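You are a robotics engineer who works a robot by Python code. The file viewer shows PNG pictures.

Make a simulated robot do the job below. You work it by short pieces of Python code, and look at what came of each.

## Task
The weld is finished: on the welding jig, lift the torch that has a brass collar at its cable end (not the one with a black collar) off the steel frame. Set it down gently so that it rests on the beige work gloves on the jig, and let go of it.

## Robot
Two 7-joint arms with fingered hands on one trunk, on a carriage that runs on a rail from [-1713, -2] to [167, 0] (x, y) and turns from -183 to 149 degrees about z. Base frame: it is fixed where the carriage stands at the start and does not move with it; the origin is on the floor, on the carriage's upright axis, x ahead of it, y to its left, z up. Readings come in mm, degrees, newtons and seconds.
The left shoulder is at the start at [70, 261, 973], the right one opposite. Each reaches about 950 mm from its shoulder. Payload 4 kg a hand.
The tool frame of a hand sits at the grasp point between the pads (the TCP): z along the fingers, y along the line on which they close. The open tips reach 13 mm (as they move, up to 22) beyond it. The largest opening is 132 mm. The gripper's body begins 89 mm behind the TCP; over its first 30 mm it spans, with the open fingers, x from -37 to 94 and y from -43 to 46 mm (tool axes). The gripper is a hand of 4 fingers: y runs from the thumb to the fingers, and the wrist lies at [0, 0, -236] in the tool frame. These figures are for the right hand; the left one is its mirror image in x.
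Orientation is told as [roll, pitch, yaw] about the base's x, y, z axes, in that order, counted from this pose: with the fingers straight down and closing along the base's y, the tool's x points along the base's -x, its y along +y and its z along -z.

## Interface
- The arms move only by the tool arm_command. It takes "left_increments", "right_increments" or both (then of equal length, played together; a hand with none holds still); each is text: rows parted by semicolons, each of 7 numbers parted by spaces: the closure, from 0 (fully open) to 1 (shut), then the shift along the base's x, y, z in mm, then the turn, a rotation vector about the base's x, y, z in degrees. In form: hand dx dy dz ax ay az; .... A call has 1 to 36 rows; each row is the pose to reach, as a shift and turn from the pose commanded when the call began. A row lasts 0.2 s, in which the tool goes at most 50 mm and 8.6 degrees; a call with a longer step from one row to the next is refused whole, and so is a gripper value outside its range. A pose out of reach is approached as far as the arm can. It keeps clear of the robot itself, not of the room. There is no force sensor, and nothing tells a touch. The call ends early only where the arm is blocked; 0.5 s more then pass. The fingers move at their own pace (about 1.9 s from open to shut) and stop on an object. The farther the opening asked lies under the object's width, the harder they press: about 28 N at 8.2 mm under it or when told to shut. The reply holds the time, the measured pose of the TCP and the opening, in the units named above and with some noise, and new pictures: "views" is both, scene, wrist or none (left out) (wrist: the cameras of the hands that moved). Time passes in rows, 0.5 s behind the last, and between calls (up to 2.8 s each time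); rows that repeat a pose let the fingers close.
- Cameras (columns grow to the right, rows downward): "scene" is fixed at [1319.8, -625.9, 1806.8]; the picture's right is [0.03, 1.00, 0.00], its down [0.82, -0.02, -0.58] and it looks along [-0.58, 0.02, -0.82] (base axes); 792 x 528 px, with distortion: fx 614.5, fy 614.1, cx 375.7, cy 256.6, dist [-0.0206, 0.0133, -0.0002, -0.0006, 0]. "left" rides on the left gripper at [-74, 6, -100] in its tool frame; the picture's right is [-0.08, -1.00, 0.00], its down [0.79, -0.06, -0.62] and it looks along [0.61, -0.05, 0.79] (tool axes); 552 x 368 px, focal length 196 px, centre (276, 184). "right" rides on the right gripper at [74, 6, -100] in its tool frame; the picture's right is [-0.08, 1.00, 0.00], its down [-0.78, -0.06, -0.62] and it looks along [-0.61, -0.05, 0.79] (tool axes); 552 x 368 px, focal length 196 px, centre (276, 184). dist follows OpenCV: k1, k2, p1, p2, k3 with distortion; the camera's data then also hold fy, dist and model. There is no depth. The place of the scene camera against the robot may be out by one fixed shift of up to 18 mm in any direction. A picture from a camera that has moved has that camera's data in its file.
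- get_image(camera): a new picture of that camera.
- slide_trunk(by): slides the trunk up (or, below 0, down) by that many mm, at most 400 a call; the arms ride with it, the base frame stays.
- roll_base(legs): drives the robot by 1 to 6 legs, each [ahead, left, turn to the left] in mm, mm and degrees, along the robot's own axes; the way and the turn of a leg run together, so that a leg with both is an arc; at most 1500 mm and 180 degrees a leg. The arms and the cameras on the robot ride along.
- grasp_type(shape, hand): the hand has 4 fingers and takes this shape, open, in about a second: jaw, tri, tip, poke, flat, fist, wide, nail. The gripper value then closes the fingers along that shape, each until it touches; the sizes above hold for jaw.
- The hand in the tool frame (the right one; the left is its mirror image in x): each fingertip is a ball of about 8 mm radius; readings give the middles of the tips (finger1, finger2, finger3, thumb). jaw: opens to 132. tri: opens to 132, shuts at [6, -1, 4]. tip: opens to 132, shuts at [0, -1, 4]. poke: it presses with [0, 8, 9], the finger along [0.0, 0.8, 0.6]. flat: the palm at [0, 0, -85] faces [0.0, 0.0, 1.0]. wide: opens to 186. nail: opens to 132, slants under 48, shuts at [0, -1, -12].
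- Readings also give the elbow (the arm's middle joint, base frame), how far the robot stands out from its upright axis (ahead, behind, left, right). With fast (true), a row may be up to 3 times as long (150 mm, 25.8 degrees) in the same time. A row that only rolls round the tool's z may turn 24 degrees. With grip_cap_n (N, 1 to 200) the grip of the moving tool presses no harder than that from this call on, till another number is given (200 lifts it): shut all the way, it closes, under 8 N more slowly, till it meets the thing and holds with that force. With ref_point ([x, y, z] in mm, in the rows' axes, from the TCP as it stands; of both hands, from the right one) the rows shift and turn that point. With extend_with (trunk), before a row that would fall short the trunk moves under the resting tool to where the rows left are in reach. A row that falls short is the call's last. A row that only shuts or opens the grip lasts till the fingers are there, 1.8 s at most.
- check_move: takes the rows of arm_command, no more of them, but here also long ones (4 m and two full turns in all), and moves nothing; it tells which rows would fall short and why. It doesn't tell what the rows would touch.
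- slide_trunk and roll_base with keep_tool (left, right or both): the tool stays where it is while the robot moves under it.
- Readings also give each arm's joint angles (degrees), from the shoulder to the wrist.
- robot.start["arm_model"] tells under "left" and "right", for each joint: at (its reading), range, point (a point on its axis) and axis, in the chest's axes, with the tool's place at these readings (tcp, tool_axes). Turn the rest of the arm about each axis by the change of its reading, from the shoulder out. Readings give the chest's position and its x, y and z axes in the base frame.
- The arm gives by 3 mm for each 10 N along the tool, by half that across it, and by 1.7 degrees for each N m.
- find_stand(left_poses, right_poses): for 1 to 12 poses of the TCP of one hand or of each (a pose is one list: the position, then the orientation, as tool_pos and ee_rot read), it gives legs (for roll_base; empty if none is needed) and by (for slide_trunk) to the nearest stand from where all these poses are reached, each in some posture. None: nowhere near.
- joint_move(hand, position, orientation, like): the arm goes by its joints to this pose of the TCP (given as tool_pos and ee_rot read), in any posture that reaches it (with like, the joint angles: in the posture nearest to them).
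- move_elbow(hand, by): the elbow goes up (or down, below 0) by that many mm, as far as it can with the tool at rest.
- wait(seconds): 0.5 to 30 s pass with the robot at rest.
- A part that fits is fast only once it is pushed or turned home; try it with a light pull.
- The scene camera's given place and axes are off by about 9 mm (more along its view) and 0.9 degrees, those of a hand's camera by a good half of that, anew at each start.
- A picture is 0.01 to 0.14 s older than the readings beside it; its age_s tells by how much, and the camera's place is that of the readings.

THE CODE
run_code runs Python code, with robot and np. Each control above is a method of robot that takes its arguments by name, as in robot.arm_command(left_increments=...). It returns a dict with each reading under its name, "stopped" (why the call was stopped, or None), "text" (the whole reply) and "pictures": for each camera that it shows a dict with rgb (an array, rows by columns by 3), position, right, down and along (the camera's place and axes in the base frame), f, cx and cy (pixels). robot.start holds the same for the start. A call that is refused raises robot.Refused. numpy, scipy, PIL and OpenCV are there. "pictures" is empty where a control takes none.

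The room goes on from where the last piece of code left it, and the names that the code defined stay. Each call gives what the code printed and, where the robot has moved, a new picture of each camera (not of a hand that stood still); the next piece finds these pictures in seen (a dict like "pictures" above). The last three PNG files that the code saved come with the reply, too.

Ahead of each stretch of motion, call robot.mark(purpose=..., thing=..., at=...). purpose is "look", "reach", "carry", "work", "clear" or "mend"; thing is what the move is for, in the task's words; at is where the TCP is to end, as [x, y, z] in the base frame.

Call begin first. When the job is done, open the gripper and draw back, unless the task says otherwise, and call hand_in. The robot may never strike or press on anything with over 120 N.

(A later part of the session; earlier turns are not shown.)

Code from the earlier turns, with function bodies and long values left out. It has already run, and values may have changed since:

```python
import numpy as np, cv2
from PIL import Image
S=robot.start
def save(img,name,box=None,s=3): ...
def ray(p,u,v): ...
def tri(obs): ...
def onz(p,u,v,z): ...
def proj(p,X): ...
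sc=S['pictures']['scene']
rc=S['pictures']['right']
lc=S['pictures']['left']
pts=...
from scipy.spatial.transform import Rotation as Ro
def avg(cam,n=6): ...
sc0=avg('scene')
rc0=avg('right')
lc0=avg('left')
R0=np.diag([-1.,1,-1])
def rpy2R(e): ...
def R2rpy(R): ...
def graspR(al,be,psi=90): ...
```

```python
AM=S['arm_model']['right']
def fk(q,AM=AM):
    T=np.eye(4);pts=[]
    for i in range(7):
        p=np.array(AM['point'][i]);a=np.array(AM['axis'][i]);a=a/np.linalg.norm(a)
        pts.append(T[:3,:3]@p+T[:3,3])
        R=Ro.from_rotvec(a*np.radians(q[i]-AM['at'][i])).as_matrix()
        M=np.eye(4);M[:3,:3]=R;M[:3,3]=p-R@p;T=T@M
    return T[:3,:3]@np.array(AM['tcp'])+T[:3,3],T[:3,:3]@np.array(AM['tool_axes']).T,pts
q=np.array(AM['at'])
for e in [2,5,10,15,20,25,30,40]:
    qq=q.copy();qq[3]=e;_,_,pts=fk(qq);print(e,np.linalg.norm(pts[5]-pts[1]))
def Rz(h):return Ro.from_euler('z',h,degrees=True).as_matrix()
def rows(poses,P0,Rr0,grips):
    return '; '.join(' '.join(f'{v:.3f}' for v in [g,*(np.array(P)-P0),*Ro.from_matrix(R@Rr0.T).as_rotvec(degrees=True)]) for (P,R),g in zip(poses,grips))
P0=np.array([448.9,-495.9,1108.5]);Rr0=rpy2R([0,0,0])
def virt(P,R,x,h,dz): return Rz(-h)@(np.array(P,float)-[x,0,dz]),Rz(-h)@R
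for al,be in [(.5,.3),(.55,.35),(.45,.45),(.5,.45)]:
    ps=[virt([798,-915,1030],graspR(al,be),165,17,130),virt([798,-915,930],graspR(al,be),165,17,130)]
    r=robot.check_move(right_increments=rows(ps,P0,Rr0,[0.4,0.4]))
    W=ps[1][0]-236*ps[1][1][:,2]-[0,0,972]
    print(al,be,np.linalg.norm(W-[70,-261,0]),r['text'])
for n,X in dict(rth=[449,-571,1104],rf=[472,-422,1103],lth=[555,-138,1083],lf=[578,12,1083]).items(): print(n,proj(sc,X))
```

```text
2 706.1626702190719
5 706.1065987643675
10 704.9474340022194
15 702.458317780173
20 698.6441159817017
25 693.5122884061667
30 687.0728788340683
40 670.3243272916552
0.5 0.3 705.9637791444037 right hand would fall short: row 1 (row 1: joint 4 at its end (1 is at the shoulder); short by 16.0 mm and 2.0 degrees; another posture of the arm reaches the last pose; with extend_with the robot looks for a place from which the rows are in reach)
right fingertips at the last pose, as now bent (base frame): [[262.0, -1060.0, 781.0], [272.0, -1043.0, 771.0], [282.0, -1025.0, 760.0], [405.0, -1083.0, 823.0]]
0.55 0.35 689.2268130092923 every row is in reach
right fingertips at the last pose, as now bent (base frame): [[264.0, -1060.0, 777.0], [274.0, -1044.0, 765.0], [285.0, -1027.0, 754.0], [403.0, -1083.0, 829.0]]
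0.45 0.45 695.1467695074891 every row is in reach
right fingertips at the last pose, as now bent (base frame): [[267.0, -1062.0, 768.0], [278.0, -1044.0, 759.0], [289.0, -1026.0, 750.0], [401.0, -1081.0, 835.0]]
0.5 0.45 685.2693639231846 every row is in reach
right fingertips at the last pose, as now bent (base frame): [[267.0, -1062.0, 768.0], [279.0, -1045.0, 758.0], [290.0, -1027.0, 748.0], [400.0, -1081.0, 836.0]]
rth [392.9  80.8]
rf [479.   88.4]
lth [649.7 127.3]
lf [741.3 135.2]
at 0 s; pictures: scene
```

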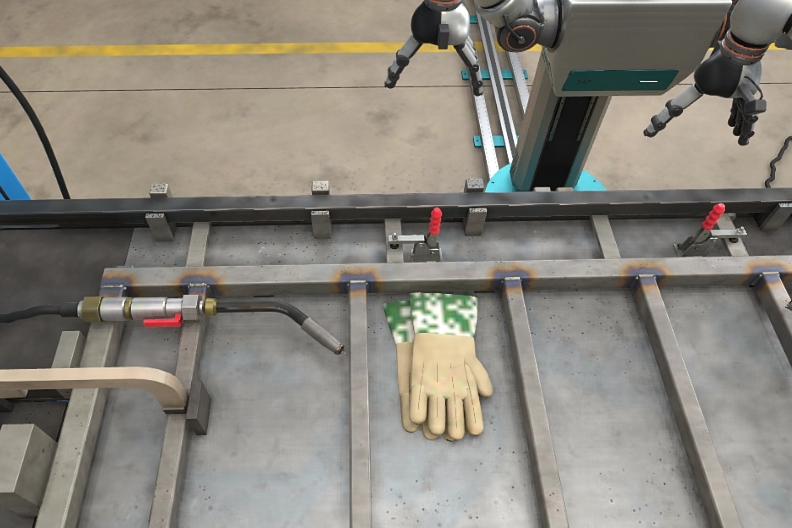

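```python
sc,rc,lc=sc0,rc0,lc0
print('angle rails',tri([(sc,542,188),(rc,425,51),(lc,352,155)]),tri([(sc,565,188),(rc,455,48),(lc,329,153)]))
print('post',tri([(sc,474.5,183),(rc,333.5,161)]))
print('chest panel',tri([(sc,562,89.5),(lc,291.5,237)]),tri([(sc,666,89.5),(lc,206,234.5)]),tri([(sc,571.5,70),(lc,291.5,258.5)]))
c5=lambda u,v:(340+u/5-.5,240+v/5-.5)
c10=lambda u,v:(200+u/10-.5,200+v/10-.5)
for n,a,b in [('dot1',c5(425,407),c10(775,378)),('dot2',c5(557,430),c10(945,382)),('grn',c5(625,450),c10(1030,405)),('weld3',c5(90,207),c10(275,302)),('weld4',c5(863,191),c10(1437,238)),('thumbroot',c5(625,592),c10(1015,520)),('lowcuff',c5(280,517),c10(617,392)),('web',c5(530,790),c10(883,650)),('web2',c5(437,780),c10(795,652)),('tip',c5(30,570),c10(318,715)),('spat',c5(760,380),c10(1255,366))]:
    print(n,*tri([(sc,*a),(rc,*b)]))
print(onz(sc,600,95,800),onz(sc,400,197,930),onz(sc,400,197,950))
```

```text
angle rails (array([ 427.4, -238.7,  799.7]), [np.float64(8.961446149219212), np.float64(4.761561820742021), np.float64(7.073680319218947)]) (array([ 426.9, -187.4,  797.2]), [np.float64(8.795416443097139), np.float64(4.465592857722627), np.float64(6.953437056042942)])
post (array([ 545. , -414.4,  940.3]), [np.float64(3.1479989834109032), np.float64(3.1479989834109476)])
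chest panel (array([ 149.9, -141.6,  826.5]), [np.float64(1.2432848685013187), np.float64(1.2432848685012245)]) (array([178.6,  97. , 850. ]), [np.float64(2.1320140901692746), np.float64(2.132014090169278)]) (array([ 158.8, -137.2,  896.6]), [np.float64(3.420292523338275), np.float64(3.4202925233383383)])
dot1 [ 808.  -524.1  884.2] [np.float64(3.7281966057680034), np.float64(3.7281966057678697)]
dot2 [ 816.5 -479.2  881.6] [np.float64(3.94878143486099), np.float64(3.9487814348610333)]
grn [ 825.6 -456.8  883.4] [np.float64(4.212989701618078), np.float64(4.2129897016181985)]
weld3 [ 739.1 -638.   907.5] [np.float64(3.201442870042832), np.float64(3.2014428700428614)]
weld4 [ 737.2 -366.1  906.4] [np.float64(4.153070888262085), np.float64(4.153070888262003)]
thumbroot [ 878.6 -461.8  883.9] [np.float64(5.1519612712390375), np.float64(5.151961271239084)]
lowcuff [ 838.5 -573.1  863.7] [np.float64(5.308394740550354), np.float64(5.308394740550341)]
web [ 946.6 -501.   883.7] [np.float64(3.709875402126203), np.float64(3.709875402126255)]
web2 [ 943.2 -529.2  885.1] [np.float64(4.863136587119658), np.float64(4.863136587119729)]
tip [ 888.7 -657.4  929.4] [np.float64(3.8822970700850292), np.float64(3.8822970700852952)]
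spat [ 802.4 -404.2  890.3] [np.float64(8.659064186409056), np.float64(8.659064186409013)]
[139.  -37.8 800. ] [ 567.7 -559.   930. ] [ 584.9 -560.6  950. ]
at 0 s; pictures: none, as the robot has not moved
```

```python
robot.mark(purpose="reach",thing="torch with the brass collar",at=[797,-892,930])
r=robot.slide_trunk(by=150);print(r['stopped'],r['right_tool_pos'],r['chest position'])
rc1=avg('right',4)
r=robot.roll_base(legs=[[166,0,0],[0,0,19]]);print(r['text'])
rc2=avg('right',4);sc2=avg('scene',3);lc2=avg('left',2)
save(rc1['rgb'],'a.png',None,3);save(rc2['rgb'],'b.png',None,3)
```

```text
None [447.9, -497.1, 1259.3] [0.7, 0.2, 1119.7]
time_s: 5.0
left_tool_pos: [709.0, 117.7, 1238.2]
left_ee_rot: [0.0, -0.1, 18.8]
left_gripper_width: 131.9
left_shape: jaw
left_fingertips: [[-23.3, 73.9, 3.9], [0.1, 74.6, 5.0], [22.2, 74.5, 5.2], [0.6, -75.6, 4.2]]
left_joint angles: [123.7, -9.4, -90.0, 30.1, -67.0, 115.3, -45.3]
left_elbow: [462.8, 280.3, 1323.4]
right_tool_pos: [748.2, -325.7, 1259.8]
right_ee_rot: [0.0, -0.1, 18.7]
right_gripper_width: 131.8
right_shape: jaw
right_fingertips: [[22.7, 74.3, 5.1], [-0.2, 73.7, 5.0], [-23.2, 74.0, 4.8], [0.1, -74.1, 3.7]]
right_joint angles: [-4.7, 141.7, 2.6, 72.5, -39.2, 100.6, 81.1]
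right_elbow: [440.4, -421.6, 1412.3]
trunk travel left (down, up): [-598.0, 342.0]
robot x, y, heading: [166.2, 0.1, 18.8]
stands out: [655.0, 2016.0, 785.0, 603.0]
chest position: [163.0, -1.5, 1121.0]
chest axes: [[0.9468, 0.3218, 0.0011], [-0.3218, 0.9468, 0.0008], [-0.0007, -0.0011, 1.0]]
at 5 s; pictures: scene, right, left, a.png, b.png
```

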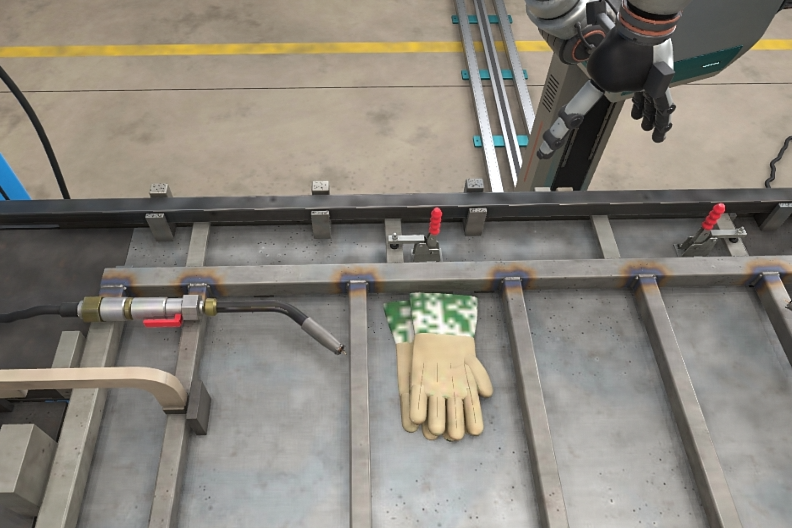

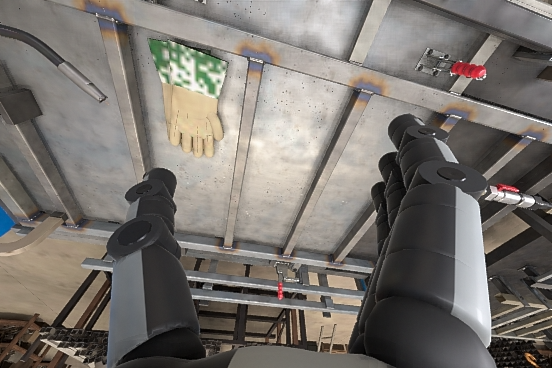

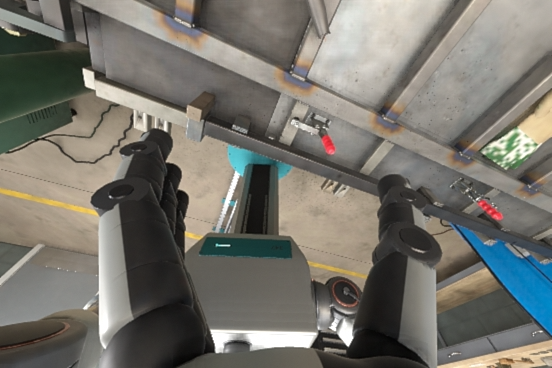

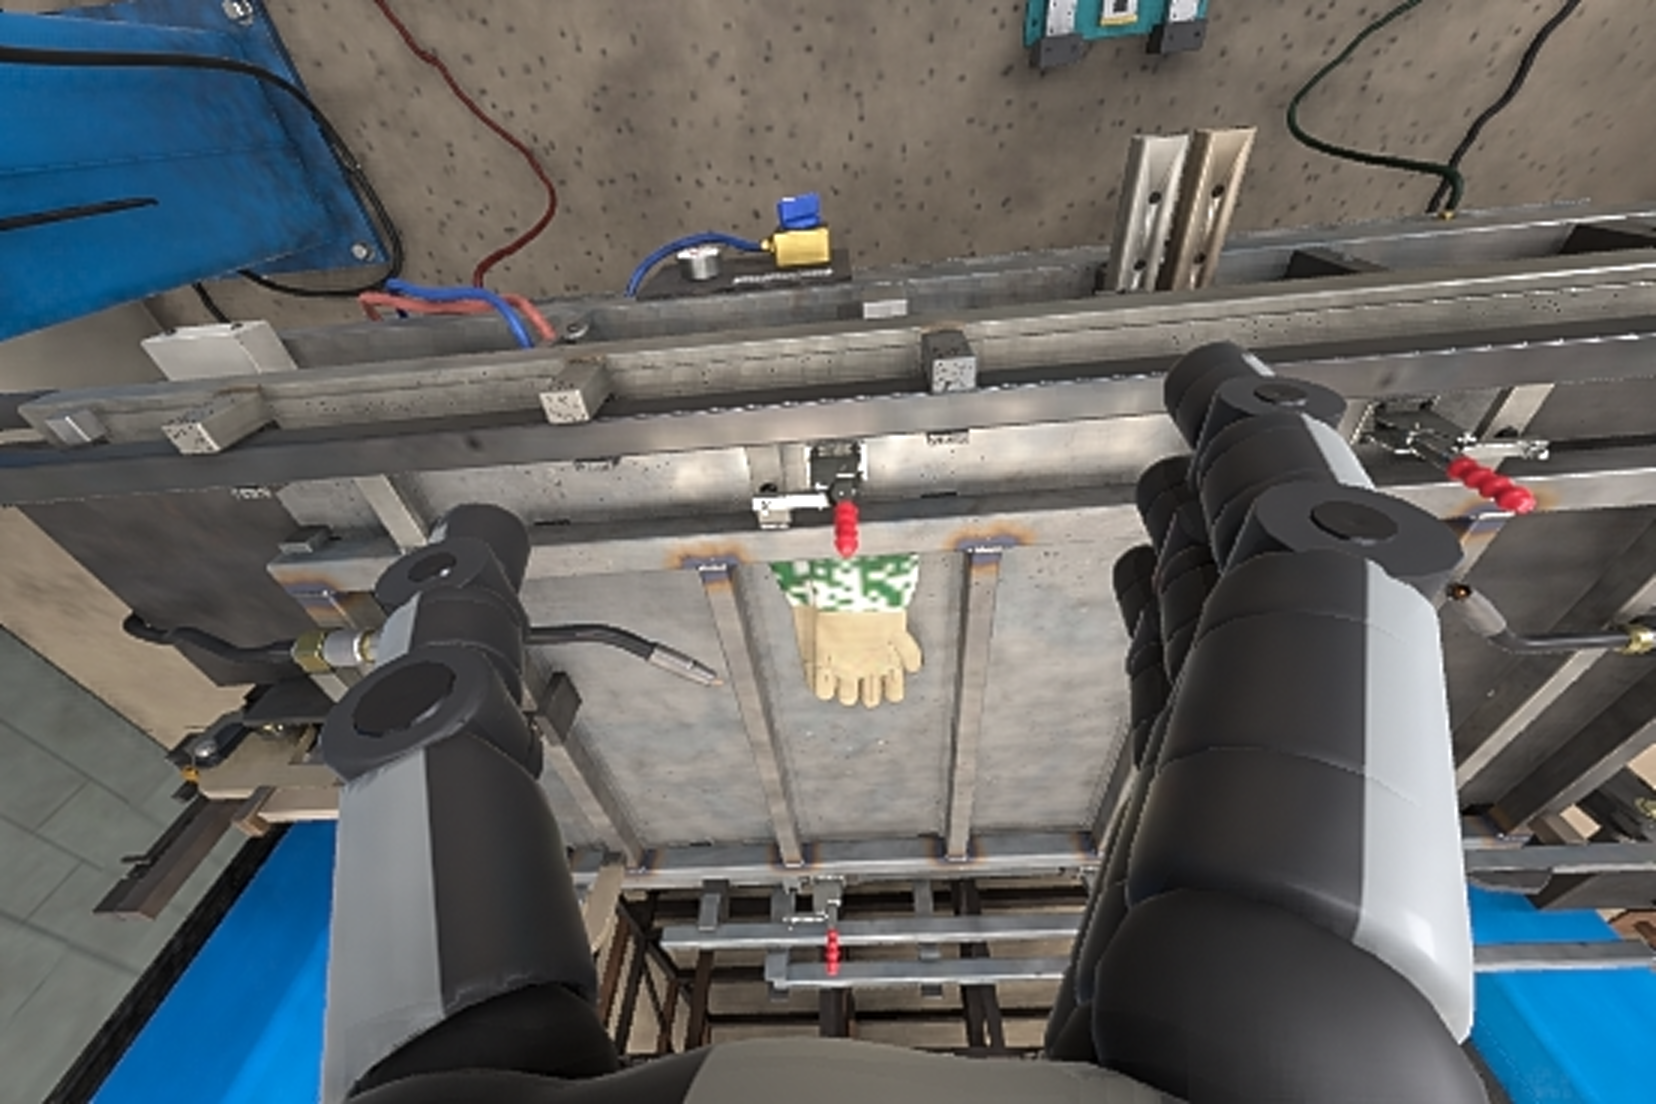

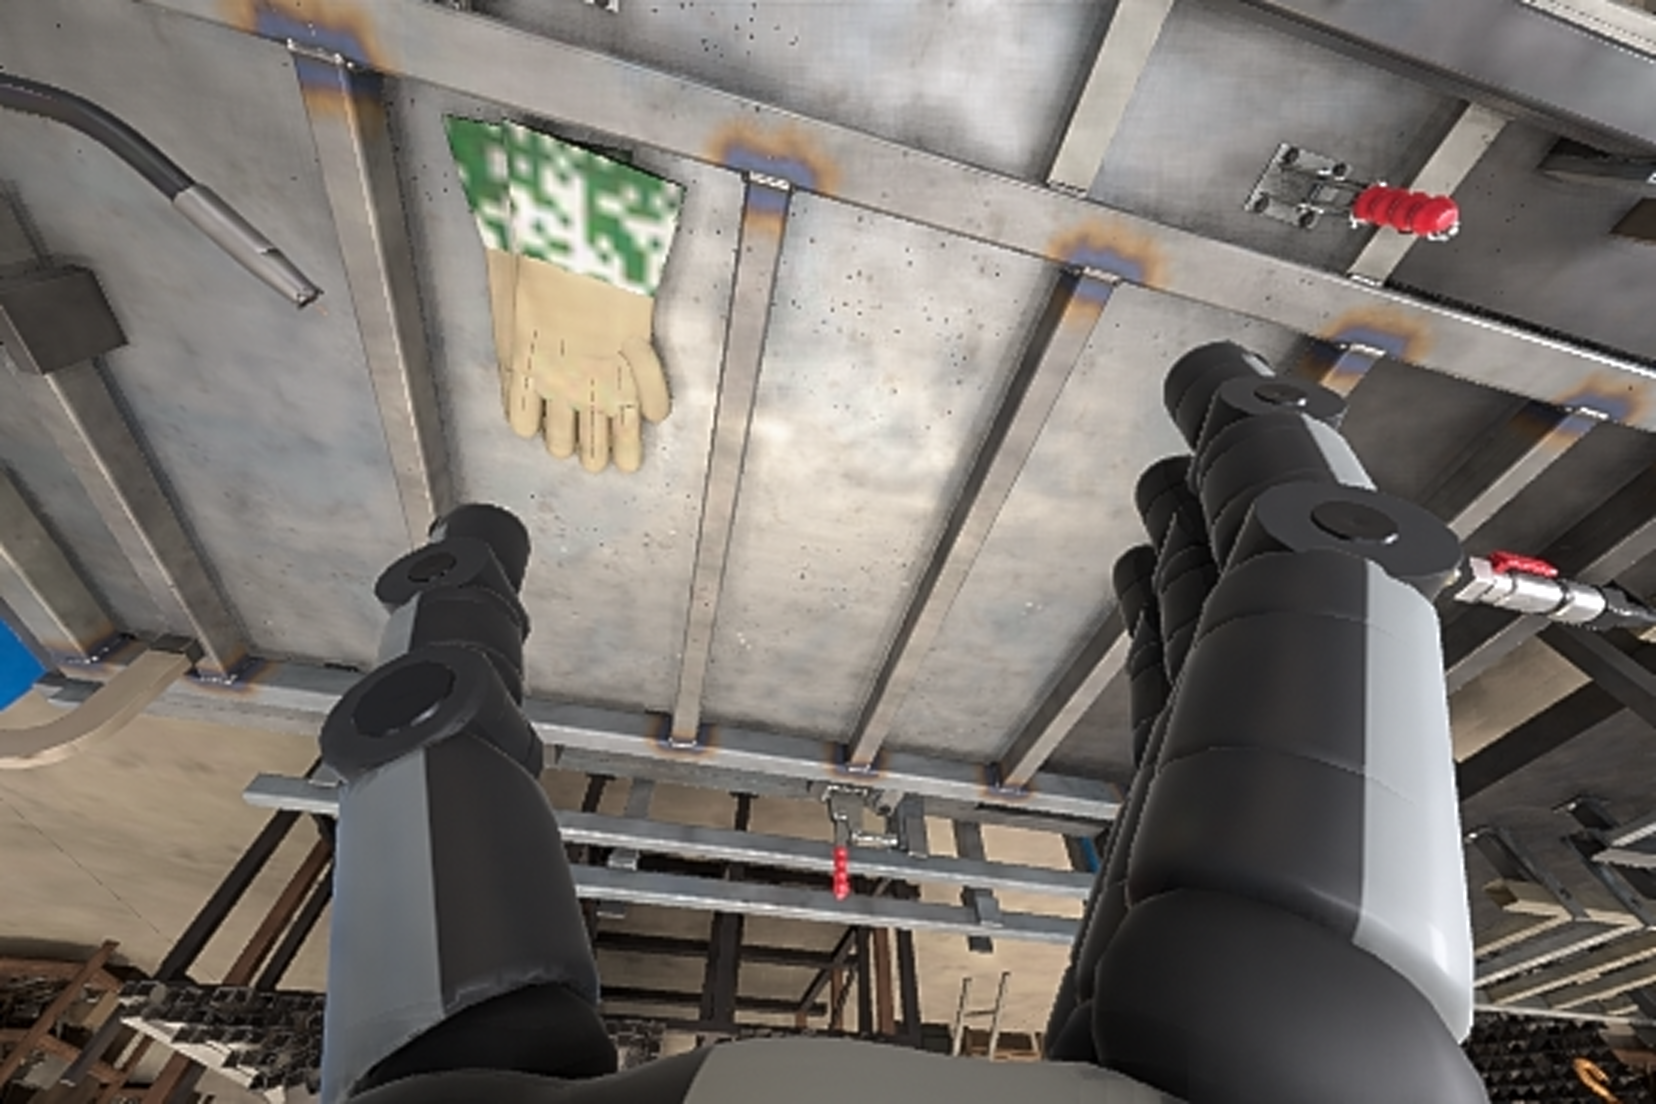

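```python
from scipy.spatial.transform import Slerp
def state(r): return np.array(r['right_tool_pos'],float),rpy2R(r['right_ee_rot'])
def ease(n,k=0.25):
    t=np.linspace(0,1,2001);v=np.clip(np.minimum(t,1-t)/k,0,1)+0.05;s=np.cumsum(v);s=(s-s[0])/(s[-1]-s[0])
    return np.interp(np.arange(1,n+1)/n,t,s)
def bez(C,t):
    C=[np.array(c,float) for c in C]
    while len(C)>1:C=[a*(1-t)+b*t for a,b in zip(C[:-1],C[1:])]
    return C[0]
def slerp(Ra,Rb,t): return Ro.from_rotvec(Ro.from_matrix(Rb@Ra.T).as_rotvec()*t).as_matrix()@Ra
def steps(poses,P,R):
    o=[]
    for p,rr in poses:
        o.append((np.linalg.norm(p-P),np.degrees(Ro.from_matrix(rr@R.T).magnitude())));P,R=p,rr
    return np.array(o).max(0)
Pc,Rc=state(r)
Rg=graspR(0.41,0.36);Pg=np.array([797,-892,930.]);d=Rg[:,2]
Ppre=Pg-75*d
n=17;ts=ease(n)
poses=[(bez([Pc,Pc+[0,-300,-70],Ppre-70*d,Ppre],t),slerp(Rc,Rg,min(1,t*1.05))) for t in ts]
print(steps(poses,Pc,Rc),R2rpy(Rg),Ppre)
grips=[min(.5,.7*t) for t in ts]
print(robot.check_move(right_increments=rows(poses+[(Pg,Rg),(Pg+[0,30,70],Rg)],Pc,Rc,grips+[.5,.5]))['text'])
```

```text
[63.6  5.9] [-25.2  22.1  79.9] [ 770.  -861.2  992.9]
every row is in reach
right fingertips at the last pose, as now bent (base frame): [[728.0, -885.0, 975.0], [731.0, -864.0, 966.0], [735.0, -843.0, 957.0], [868.0, -863.0, 1025.0]]
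at 5 s; pictures: scene
```

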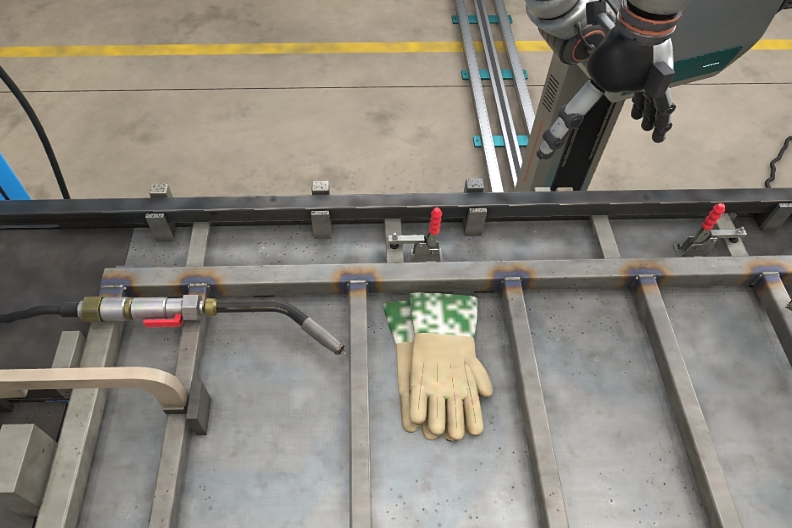

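```python
n=23;ts=ease(n)
poses=[(bez([Pc,Pc+[0,-230,-60],Ppre-70*d,Ppre],t),slerp(Rc,Rg,min(1,t*1.03))) for t in ts]
print(steps(poses,Pc,Rc))
grips=[min(.5,.7*t) for t in ts]
robot.mark(purpose="reach",thing="torch with the brass collar",at=[797,-892,930])
r=robot.arm_command(right_increments=rows(poses,Pc,Rc,grips));print(r['text'])
rc3=avg('right',4);sc3=avg('scene',4)
save(rc3['rgb'],'a.png',None,3);save(sc3['rgb'],'b.png',(40,120,400,380),4)
```

```text
[43.3  4.3]
time_s: 9.9
left_tool_pos: [710.5, 121.1, 1238.6]
left_ee_rot: [0.0, 0.1, 18.8]
left_gripper_width: 131.9
left_shape: jaw
left_fingertips: [[-23.3, 73.9, 3.9], [0.1, 74.6, 5.0], [22.2, 74.5, 5.2], [0.6, -75.6, 4.2]]
left_joint angles: [123.7, -9.4, -90.0, 30.0, -67.0, 115.4, -45.4]
left_elbow: [462.8, 280.3, 1323.4]
right_tool_pos: [771.6, -861.2, 993.0]
right_ee_rot: [-25.0, 22.2, 79.8]
right_gripper_width: 65.1
right_shape: jaw
right_fingertips: [[23.3, 40.8, 5.8], [0.6, 41.5, 5.5], [-22.7, 40.8, 5.1], [-0.2, -42.2, 4.3]]
right_joint angles: [40.7, 103.5, -50.8, 41.7, -82.7, 59.0, -32.2]
right_elbow: [409.7, -578.8, 1181.6]
right joints allow a turn about the tool's z of: [200.0, -140.0]
trunk travel left (down, up): [-598.0, 342.0]
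robot x, y, heading: [166.2, 0.1, 18.8]
stands out: [656.0, 2016.0, 787.0, 1040.0]
chest position: [165.8, 0.6, 1119.1]
chest axes: [[0.9466, 0.3225, 0.0001], [-0.3225, 0.9466, 0.0], [-0.0001, 0.0, 1.0]]
at 10 s; pictures: scene, right, a.png, b.png
```

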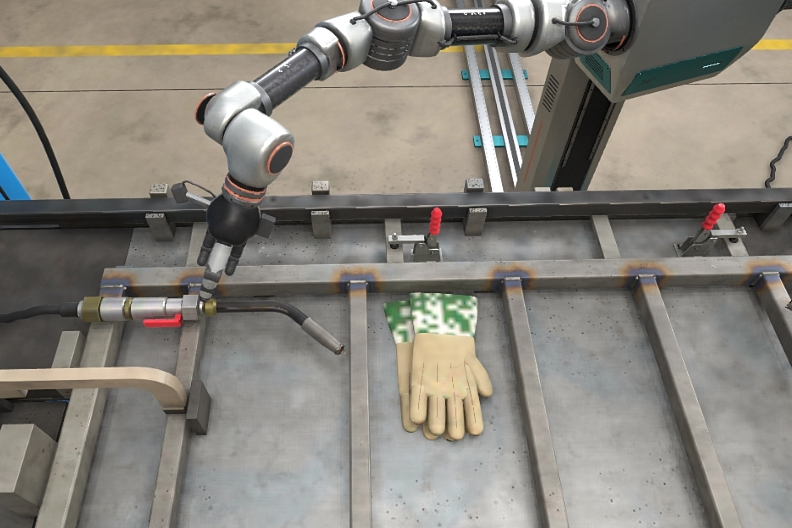

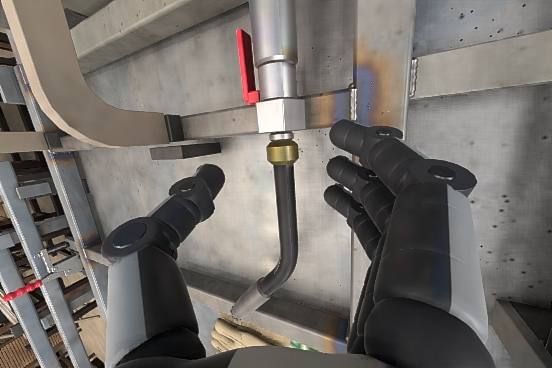

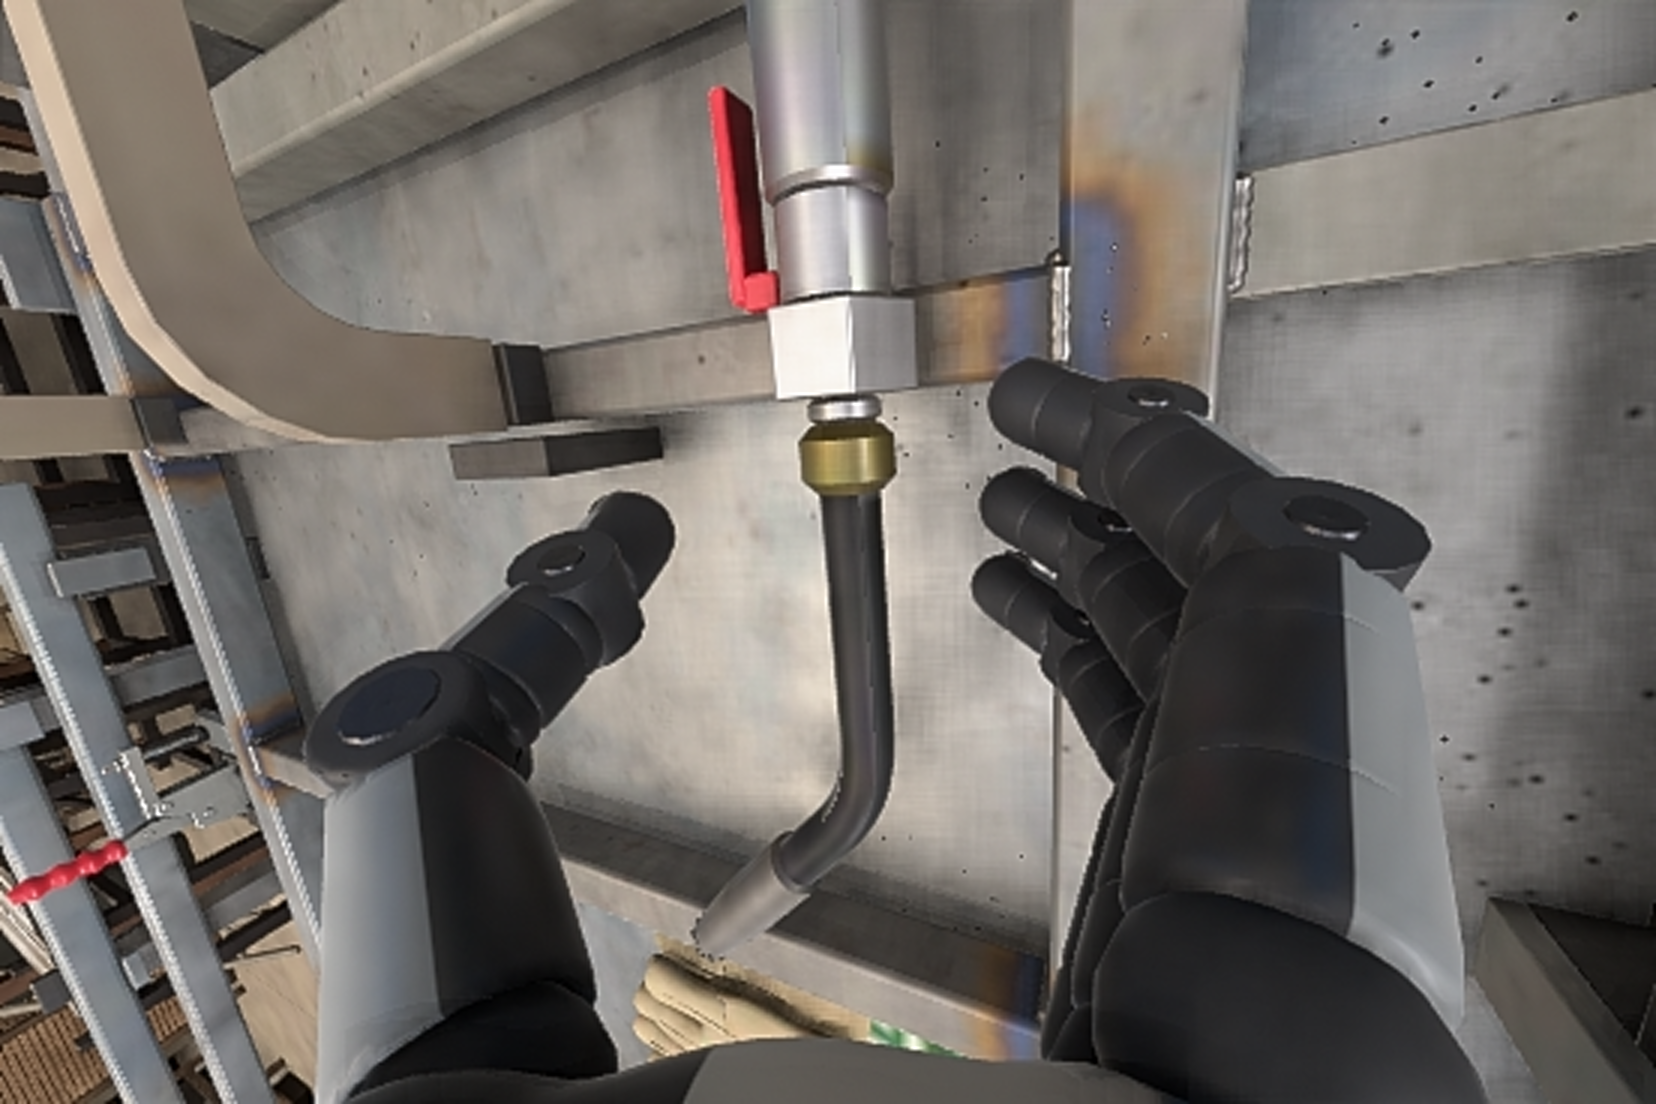

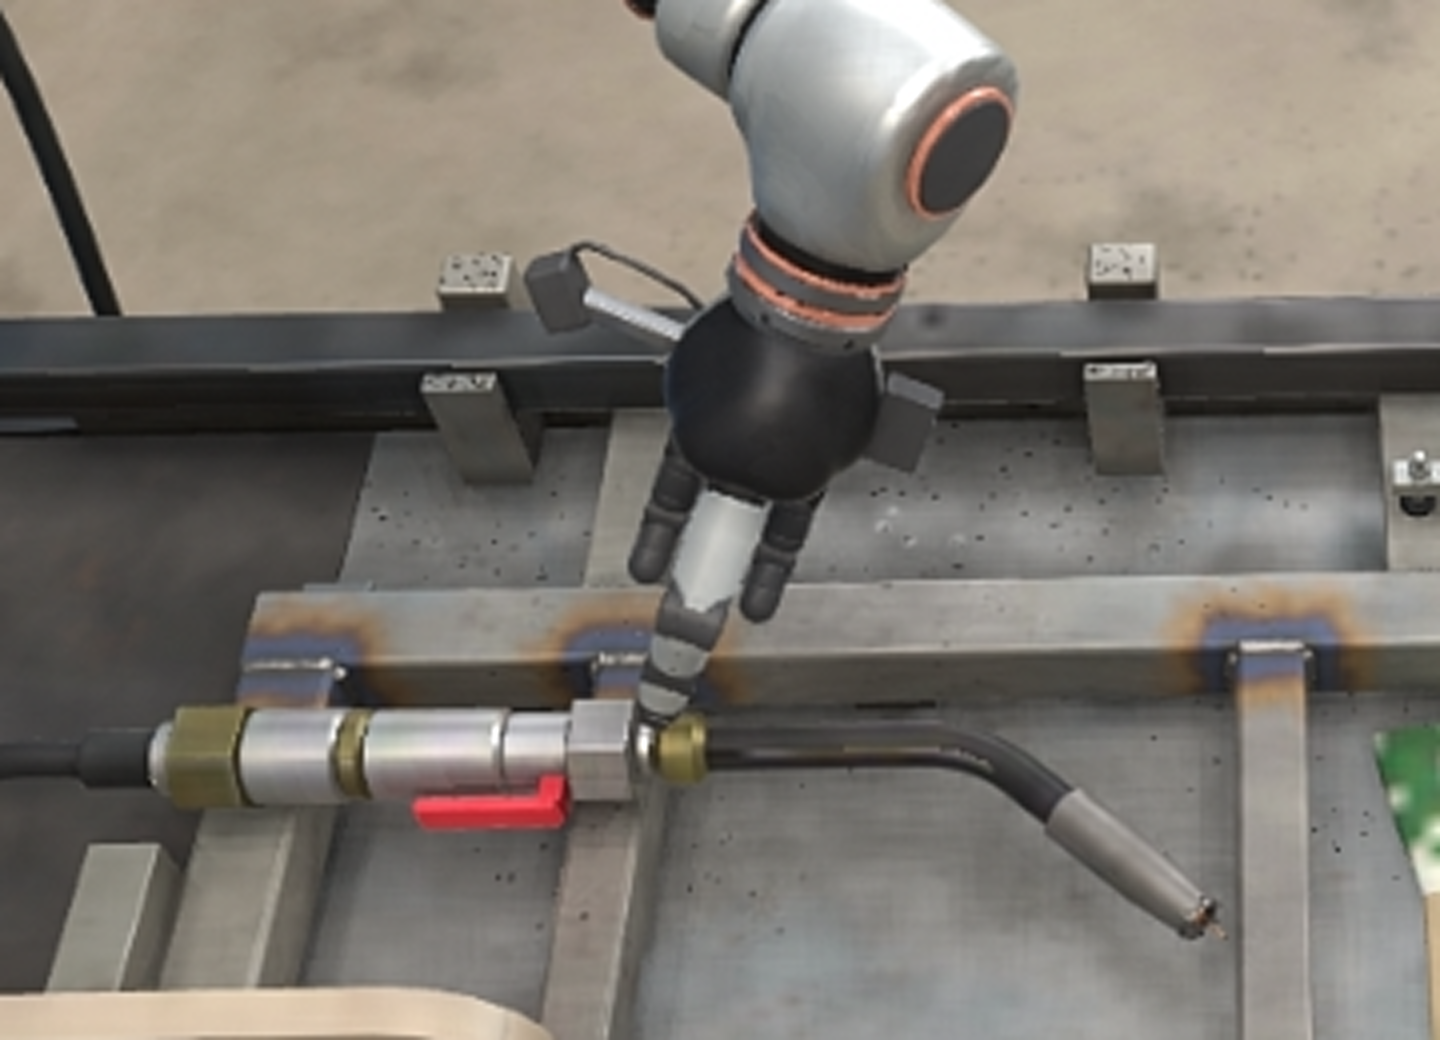

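```python
r3=r
save(rc3['rgb'],'a.png',(220,60,380,220),8)
save(rc2['rgb'],'b.png',(70,0,290,170),7)
save(rc1['rgb'],'c.png',(190,160,350,250),10)
P3,R3=state(r3)
print(R3.T@(rc3['position']-P3))
for n,(u,v),X in [('f1',(1027,398),r3['right_fingertips'][0]),('f2',(1013,502),r3['right_fingertips'][1]),('f3',(1003,587),r3['right_fingertips'][2]),('th',(636,533),r3['right_fingertips'][3])]:
    print(n,proj(rc3,P3+R3@np.array(X)),u/3-.5,v/3-.5, proj(sc3,P3+R3@np.array(X)))
for n,(u,v),x in [('dip',(1150,397),32),('pip',(1327,517),34),('tdip',(562,560),10),('tpip',(388,706),12)]:
    o,dd=ray(rc3,u/3-.5,v/3-.5);o=R3.T@(o-P3);dd=R3.T@dd;print(n,o+dd*(x-o[0])/dd[0])
```

```text
[ 73.2   5.5 -99.4]
f1 [345.1 135.1] 341.8333333333333 132.16666666666666 [208.2 257.2]
f2 [341.3 168.6] 337.1666666666667 166.83333333333334 [221.7 261.4]
f3 [336.2 196.3] 333.8333333333333 195.16666666666666 [235.3 266. ]
th [212.5 178.4] 211.5 177.16666666666666 [212.1 290. ]
dip [ 32.   52.3 -11.8]
pip [ 34.  55. -48.]
tdip [ 10.  -48.3 -16. ]
tpip [ 12.  -59.6 -49.2]
at 10 s; pictures: a.png, b.png, c.png
```

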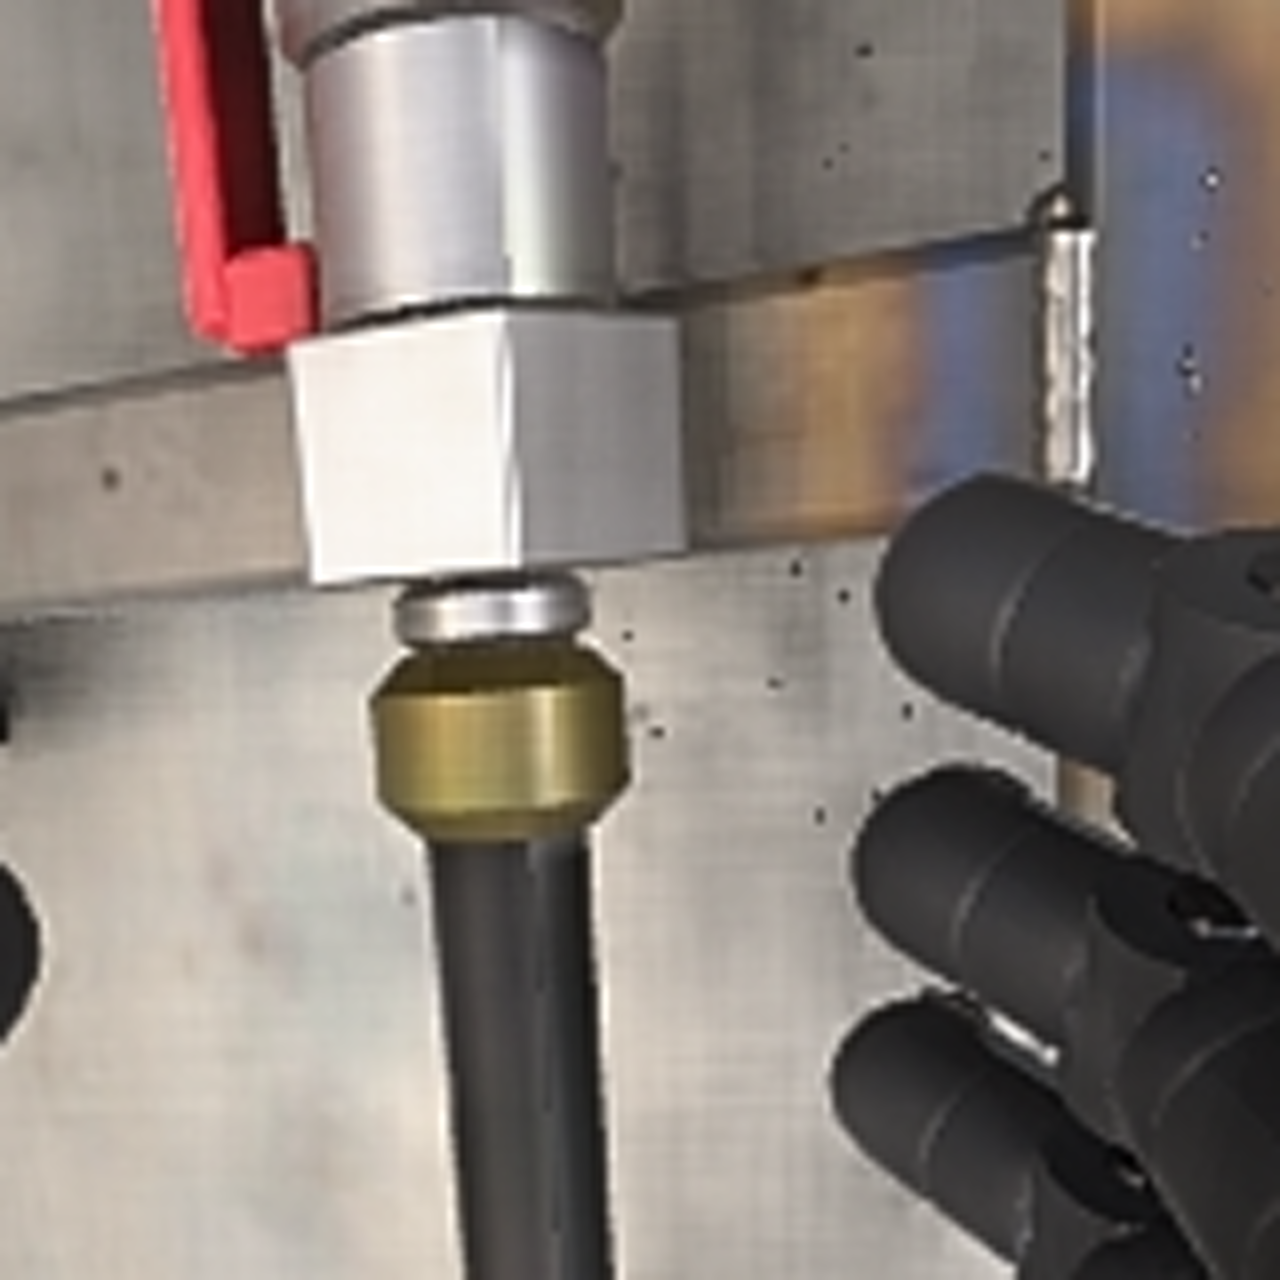

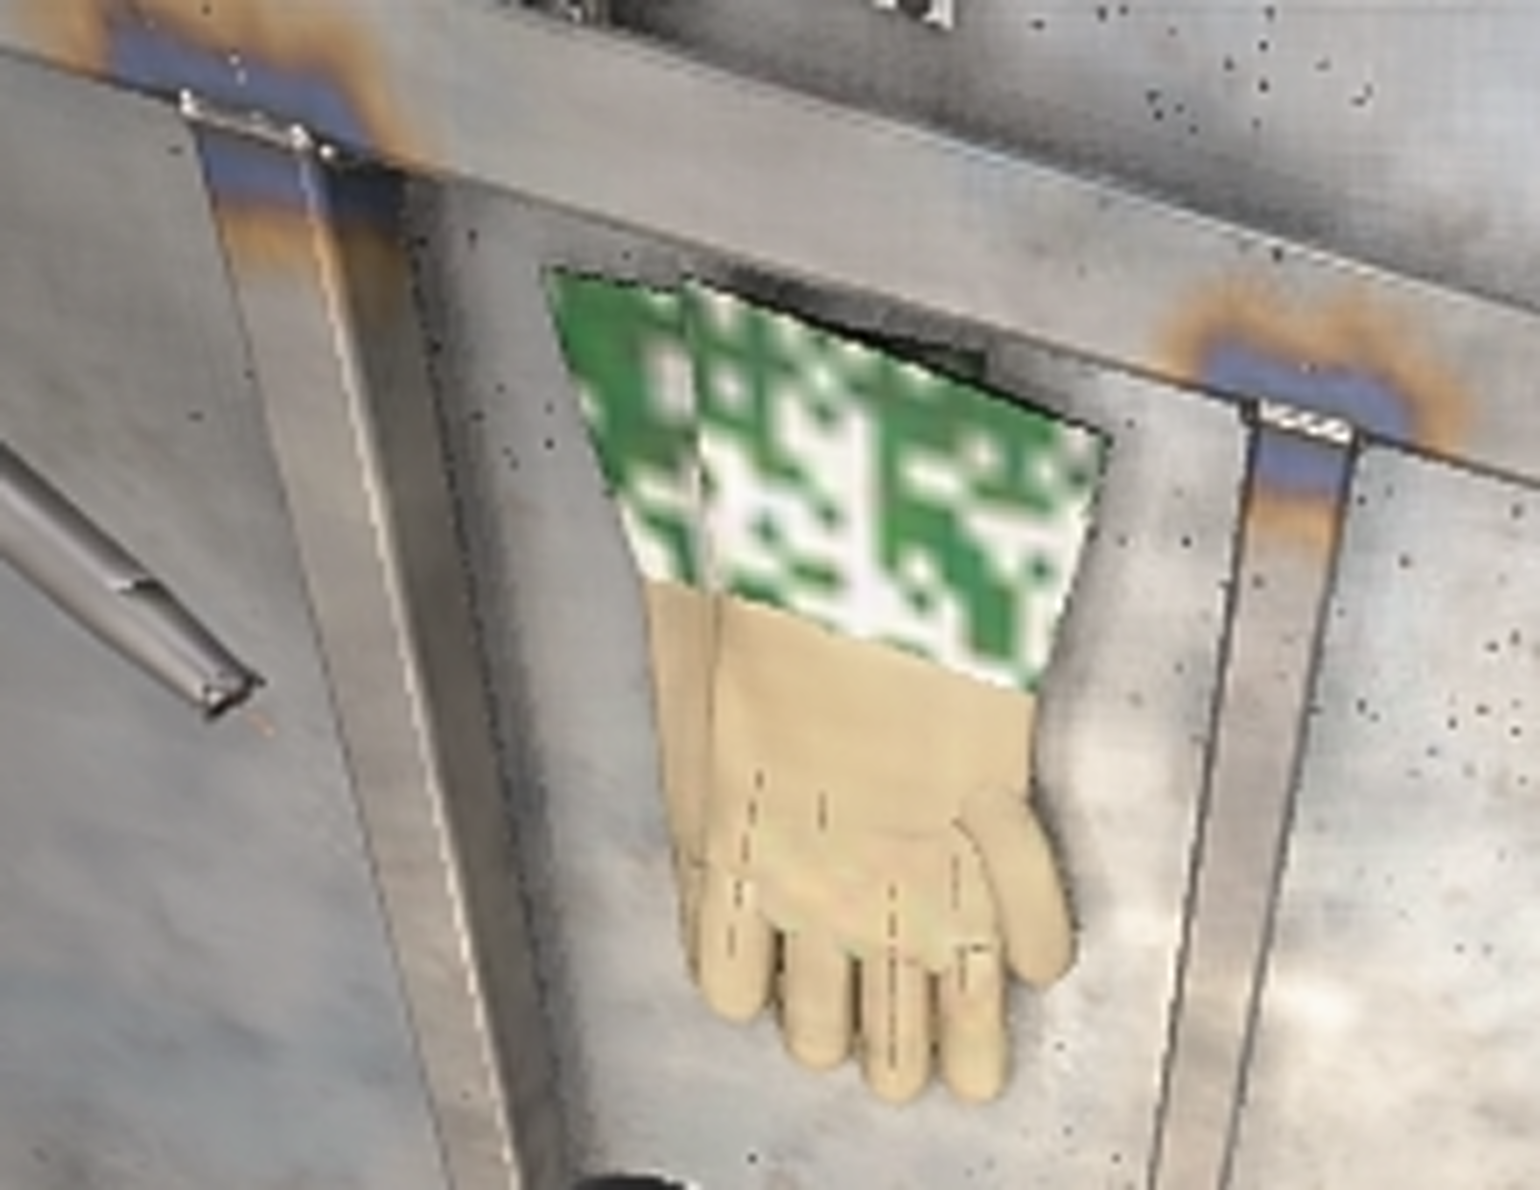

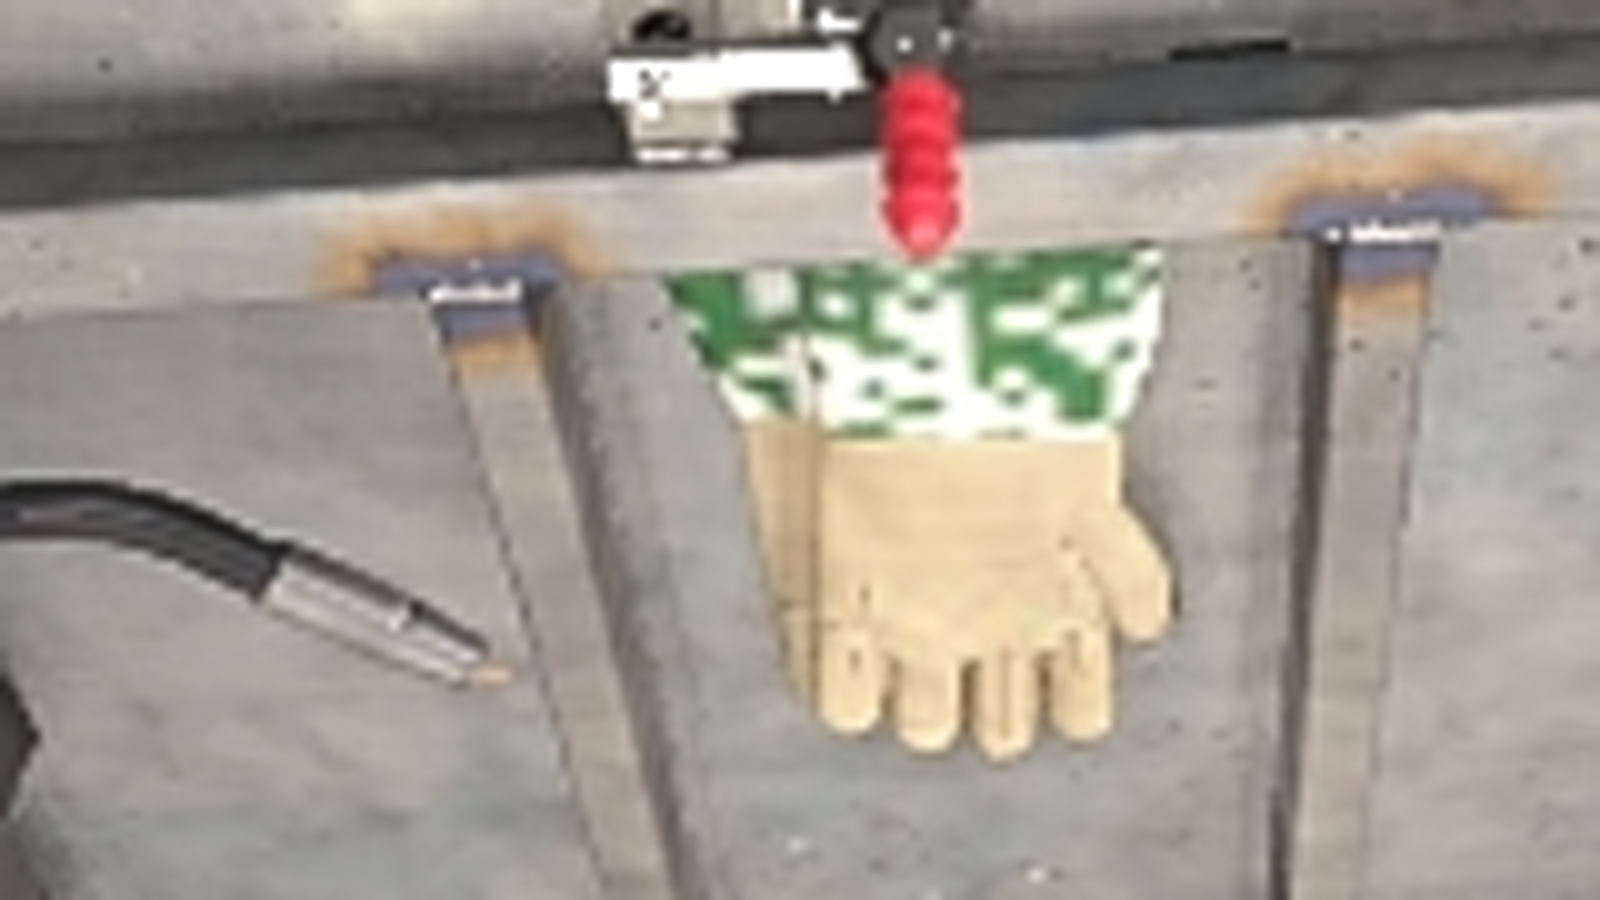

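```python
from scipy.optimize import least_squares
def cr(x,y,s): return lambda u,v:(x+u/s-.5,y+v/s-.5)
s8=cr(40,260,8);s4=cr(40,120,4);s4a=cr(0,230,4);s4c=cr(370,0,4);h0=cr(200,200,10);h1=cr(190,160,10);h2=cr(70,0,7);h3=cr(220,60,8);t3=cr(0,0,3)
cams={'s':sc0,0:rc0,1:rc1,2:rc2,3:rc3}
OB={'dot1':{'s':c5(425,407),0:h0(775,378),1:h1(877,390),2:h2(768,527)},
'dot2':{'s':c5(557,430),0:h0(945,382),1:h1(1015,395),2:h2(921,598)},
'dot3':{'s':c5(660,382),1:h1(1126,349),2:h2(1041,570)},
'dot4':{'s':c5(469,316),1:h1(921,288),2:h2(826,408)},
'weld3':{'s':c5(90,207),0:h0(275,302),1:h1(476,293),2:h2(245,122)},
'weld4':{'s':c5(863,191),0:h0(1437,238),1:h1(1396,232),2:h2(1305,422)},
'wire':{'s':c5(30,570),0:h0(322,716),1:h1(510,677),2:h2(272,733)},
'spA':{'s':c5(172,461),2:h2(514,462)},'spB':{'s':c5(143,438),2:h2(476,417)},
'spC':{'s':c5(760,380),2:h2(1124,541),0:h0(1173,353),1:h1(1203,385)},
'weld2':{'s':s8(1260,197),3:h3(1070,355)},
'hexRp':{'s':s8(1138,373),3:h3(291,349)},'hexFp':{'s':s8(1258,373),3:h3(312,585)},
'hexRm':{'s':s8(1146,281),3:h3(507,308)},'hexFm':{'s':s8(1266,281),3:h3(522,570)},
'nut':{'s':s8(1365,375),3:h3(502,735)},
'nozb':{'s':s4a(1222,368),0:h0(33,612),1:h1(272,575),2:t3(186,196),3:t3(790,865)},
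'weld1':{'s':s8(575,210),0:t3(185,716),1:t3(310,590)},
'far4':{0:t3(974,968),1:t3(957,858),2:t3(682,745)},
'web':{'s':c5(530,790),0:h0(883,650),1:h1(965,660),2:h2(855,955)},
'web2':{'s':c5(437,780),0:h0(795,652),1:h1(888,658),2:h2(780,930)},
'knuckle':{'s':c5(635,742),2:h2(975,948)},
'clamp':{'s':(436,211),0:h0(838,385),1:h1(922,240)},
}
ft=lambda r,h,i:np.array(r[h+'_tool_pos'])+rpy2R(r[h+'_ee_rot'])@np.array(r[h+'_fingertips'][i])
KN=[(3,h3(985,590),ft(r3,'right',0)),(3,h3(952,863),ft(r3,'right',1)),(3,h3(920,1082),ft(r3,'right',2)),(3,t3(636,533),ft(r3,'right',3)),
('s',s4(650,563),ft(r3,'right',0)),('s',s4(760,602),ft(r3,'right',2)),
('s',s4c(78,338),ft(S,'right',3)),('s',s4c(433,365),ft(S,'right',2)),('s',s4c(1117,530),ft(S,'left',3)),('s',s4c(1495,562),ft(S,'left',0))]
def corr(p,x):
    Rm=np.column_stack([p['right'],p['down'],p['along']]);U,_,Vt=np.linalg.svd(Rm);Rm=U@Vt
    q=dict(p);q['position']=p['position']+Rm@x[3:6];Rn=Rm@Ro.from_rotvec(x[:3],degrees=True).as_matrix()
    q['right'],q['down'],q['along']=Rn.T;return q
names=list(OB);X0=np.array([tri([(cams[k],*uv) for k,uv in OB[n].items()])[0] for n in names])
def res(x):
    C={k:corr(p,x[:6] if k=='s' else x[6:12]) for k,p in cams.items()};X=x[12:].reshape(-1,3);o=[]
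    for n,Xi in zip(names,X):
        for k,uv in OB[n].items(): o+=list((proj(C[k],Xi)-uv)/0.6)
    for k,uv,Xi in KN:o+=list((proj(C[k],Xi)-uv)/1.0)
    return np.r_[o,x[:3]/.7,x[3:6]/12,x[6:9]/.45,x[9:12]/3]
sol=least_squares(res,np.r_[np.zeros(12),X0.ravel()],loss='soft_l1');xs=sol.x
print(np.round(xs[:12],2).tolist(),np.sqrt(np.mean(res(xs)**2)))
PT=dict(zip(names,xs[12:].reshape(-1,3)))
for n in names:print(n,PT[n])
CS=lambda p:corr(p,xs[:6]);CH=lambda p:corr(p,xs[6:12])
print(res(xs)[-32:-12])
```

```text
[0.66, -0.02, -0.31, 7.19, 3.46, 16.26, -0.56, -0.46, 0.05, 2.24, -0.26, -0.38] 1.4382040362452428
dot1 [ 801.7 -522.3  895.5]
dot2 [ 810.6 -478.3  893.1]
dot3 [ 793.4 -442.3  894.1]
dot4 [ 765.5 -504.9  893.2]
weld3 [ 734.  -633.6  917.9]
weld4 [ 732.8 -368.2  917.1]
wire [ 881.8 -651.9  939.5]
spA [ 807.7 -606.8  871.8]
spB [ 798.1 -616.5  870.9]
spC [ 795.3 -416.8  898.1]
weld2 [ 732.6 -906.8  914.5]
hexRp [ 801.6 -912.   956.3]
hexFp [ 802.  -889.2  955.8]
hexRm [ 779.  -913.1  954.5]
hexFm [ 779.2 -889.3  954.2]
nut [ 790.6 -871.7  936.1]
nozb [ 824.6 -715.8  940.3]
weld1 [  734.9 -1050.9   916.9]
far4 [1365.  -367.4  923.2]
web [ 938.3 -499.7  895.4]
web2 [ 934.7 -527.3  895.8]
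knuckle [ 923.9 -464.1  895.8]
clamp [ 655.2 -499.7 1005.1]
[ 0.2  0.3  0.9 -0.4  0.1 -0.1 -0.4 -0.2 -0.8  0.9 -0.7  0.3  1.7 -0.8
 -0.3  0.6  1.5 -0.2 -0.1  0.5]
at 10 s; pictures: none, as the robot has not moved
```

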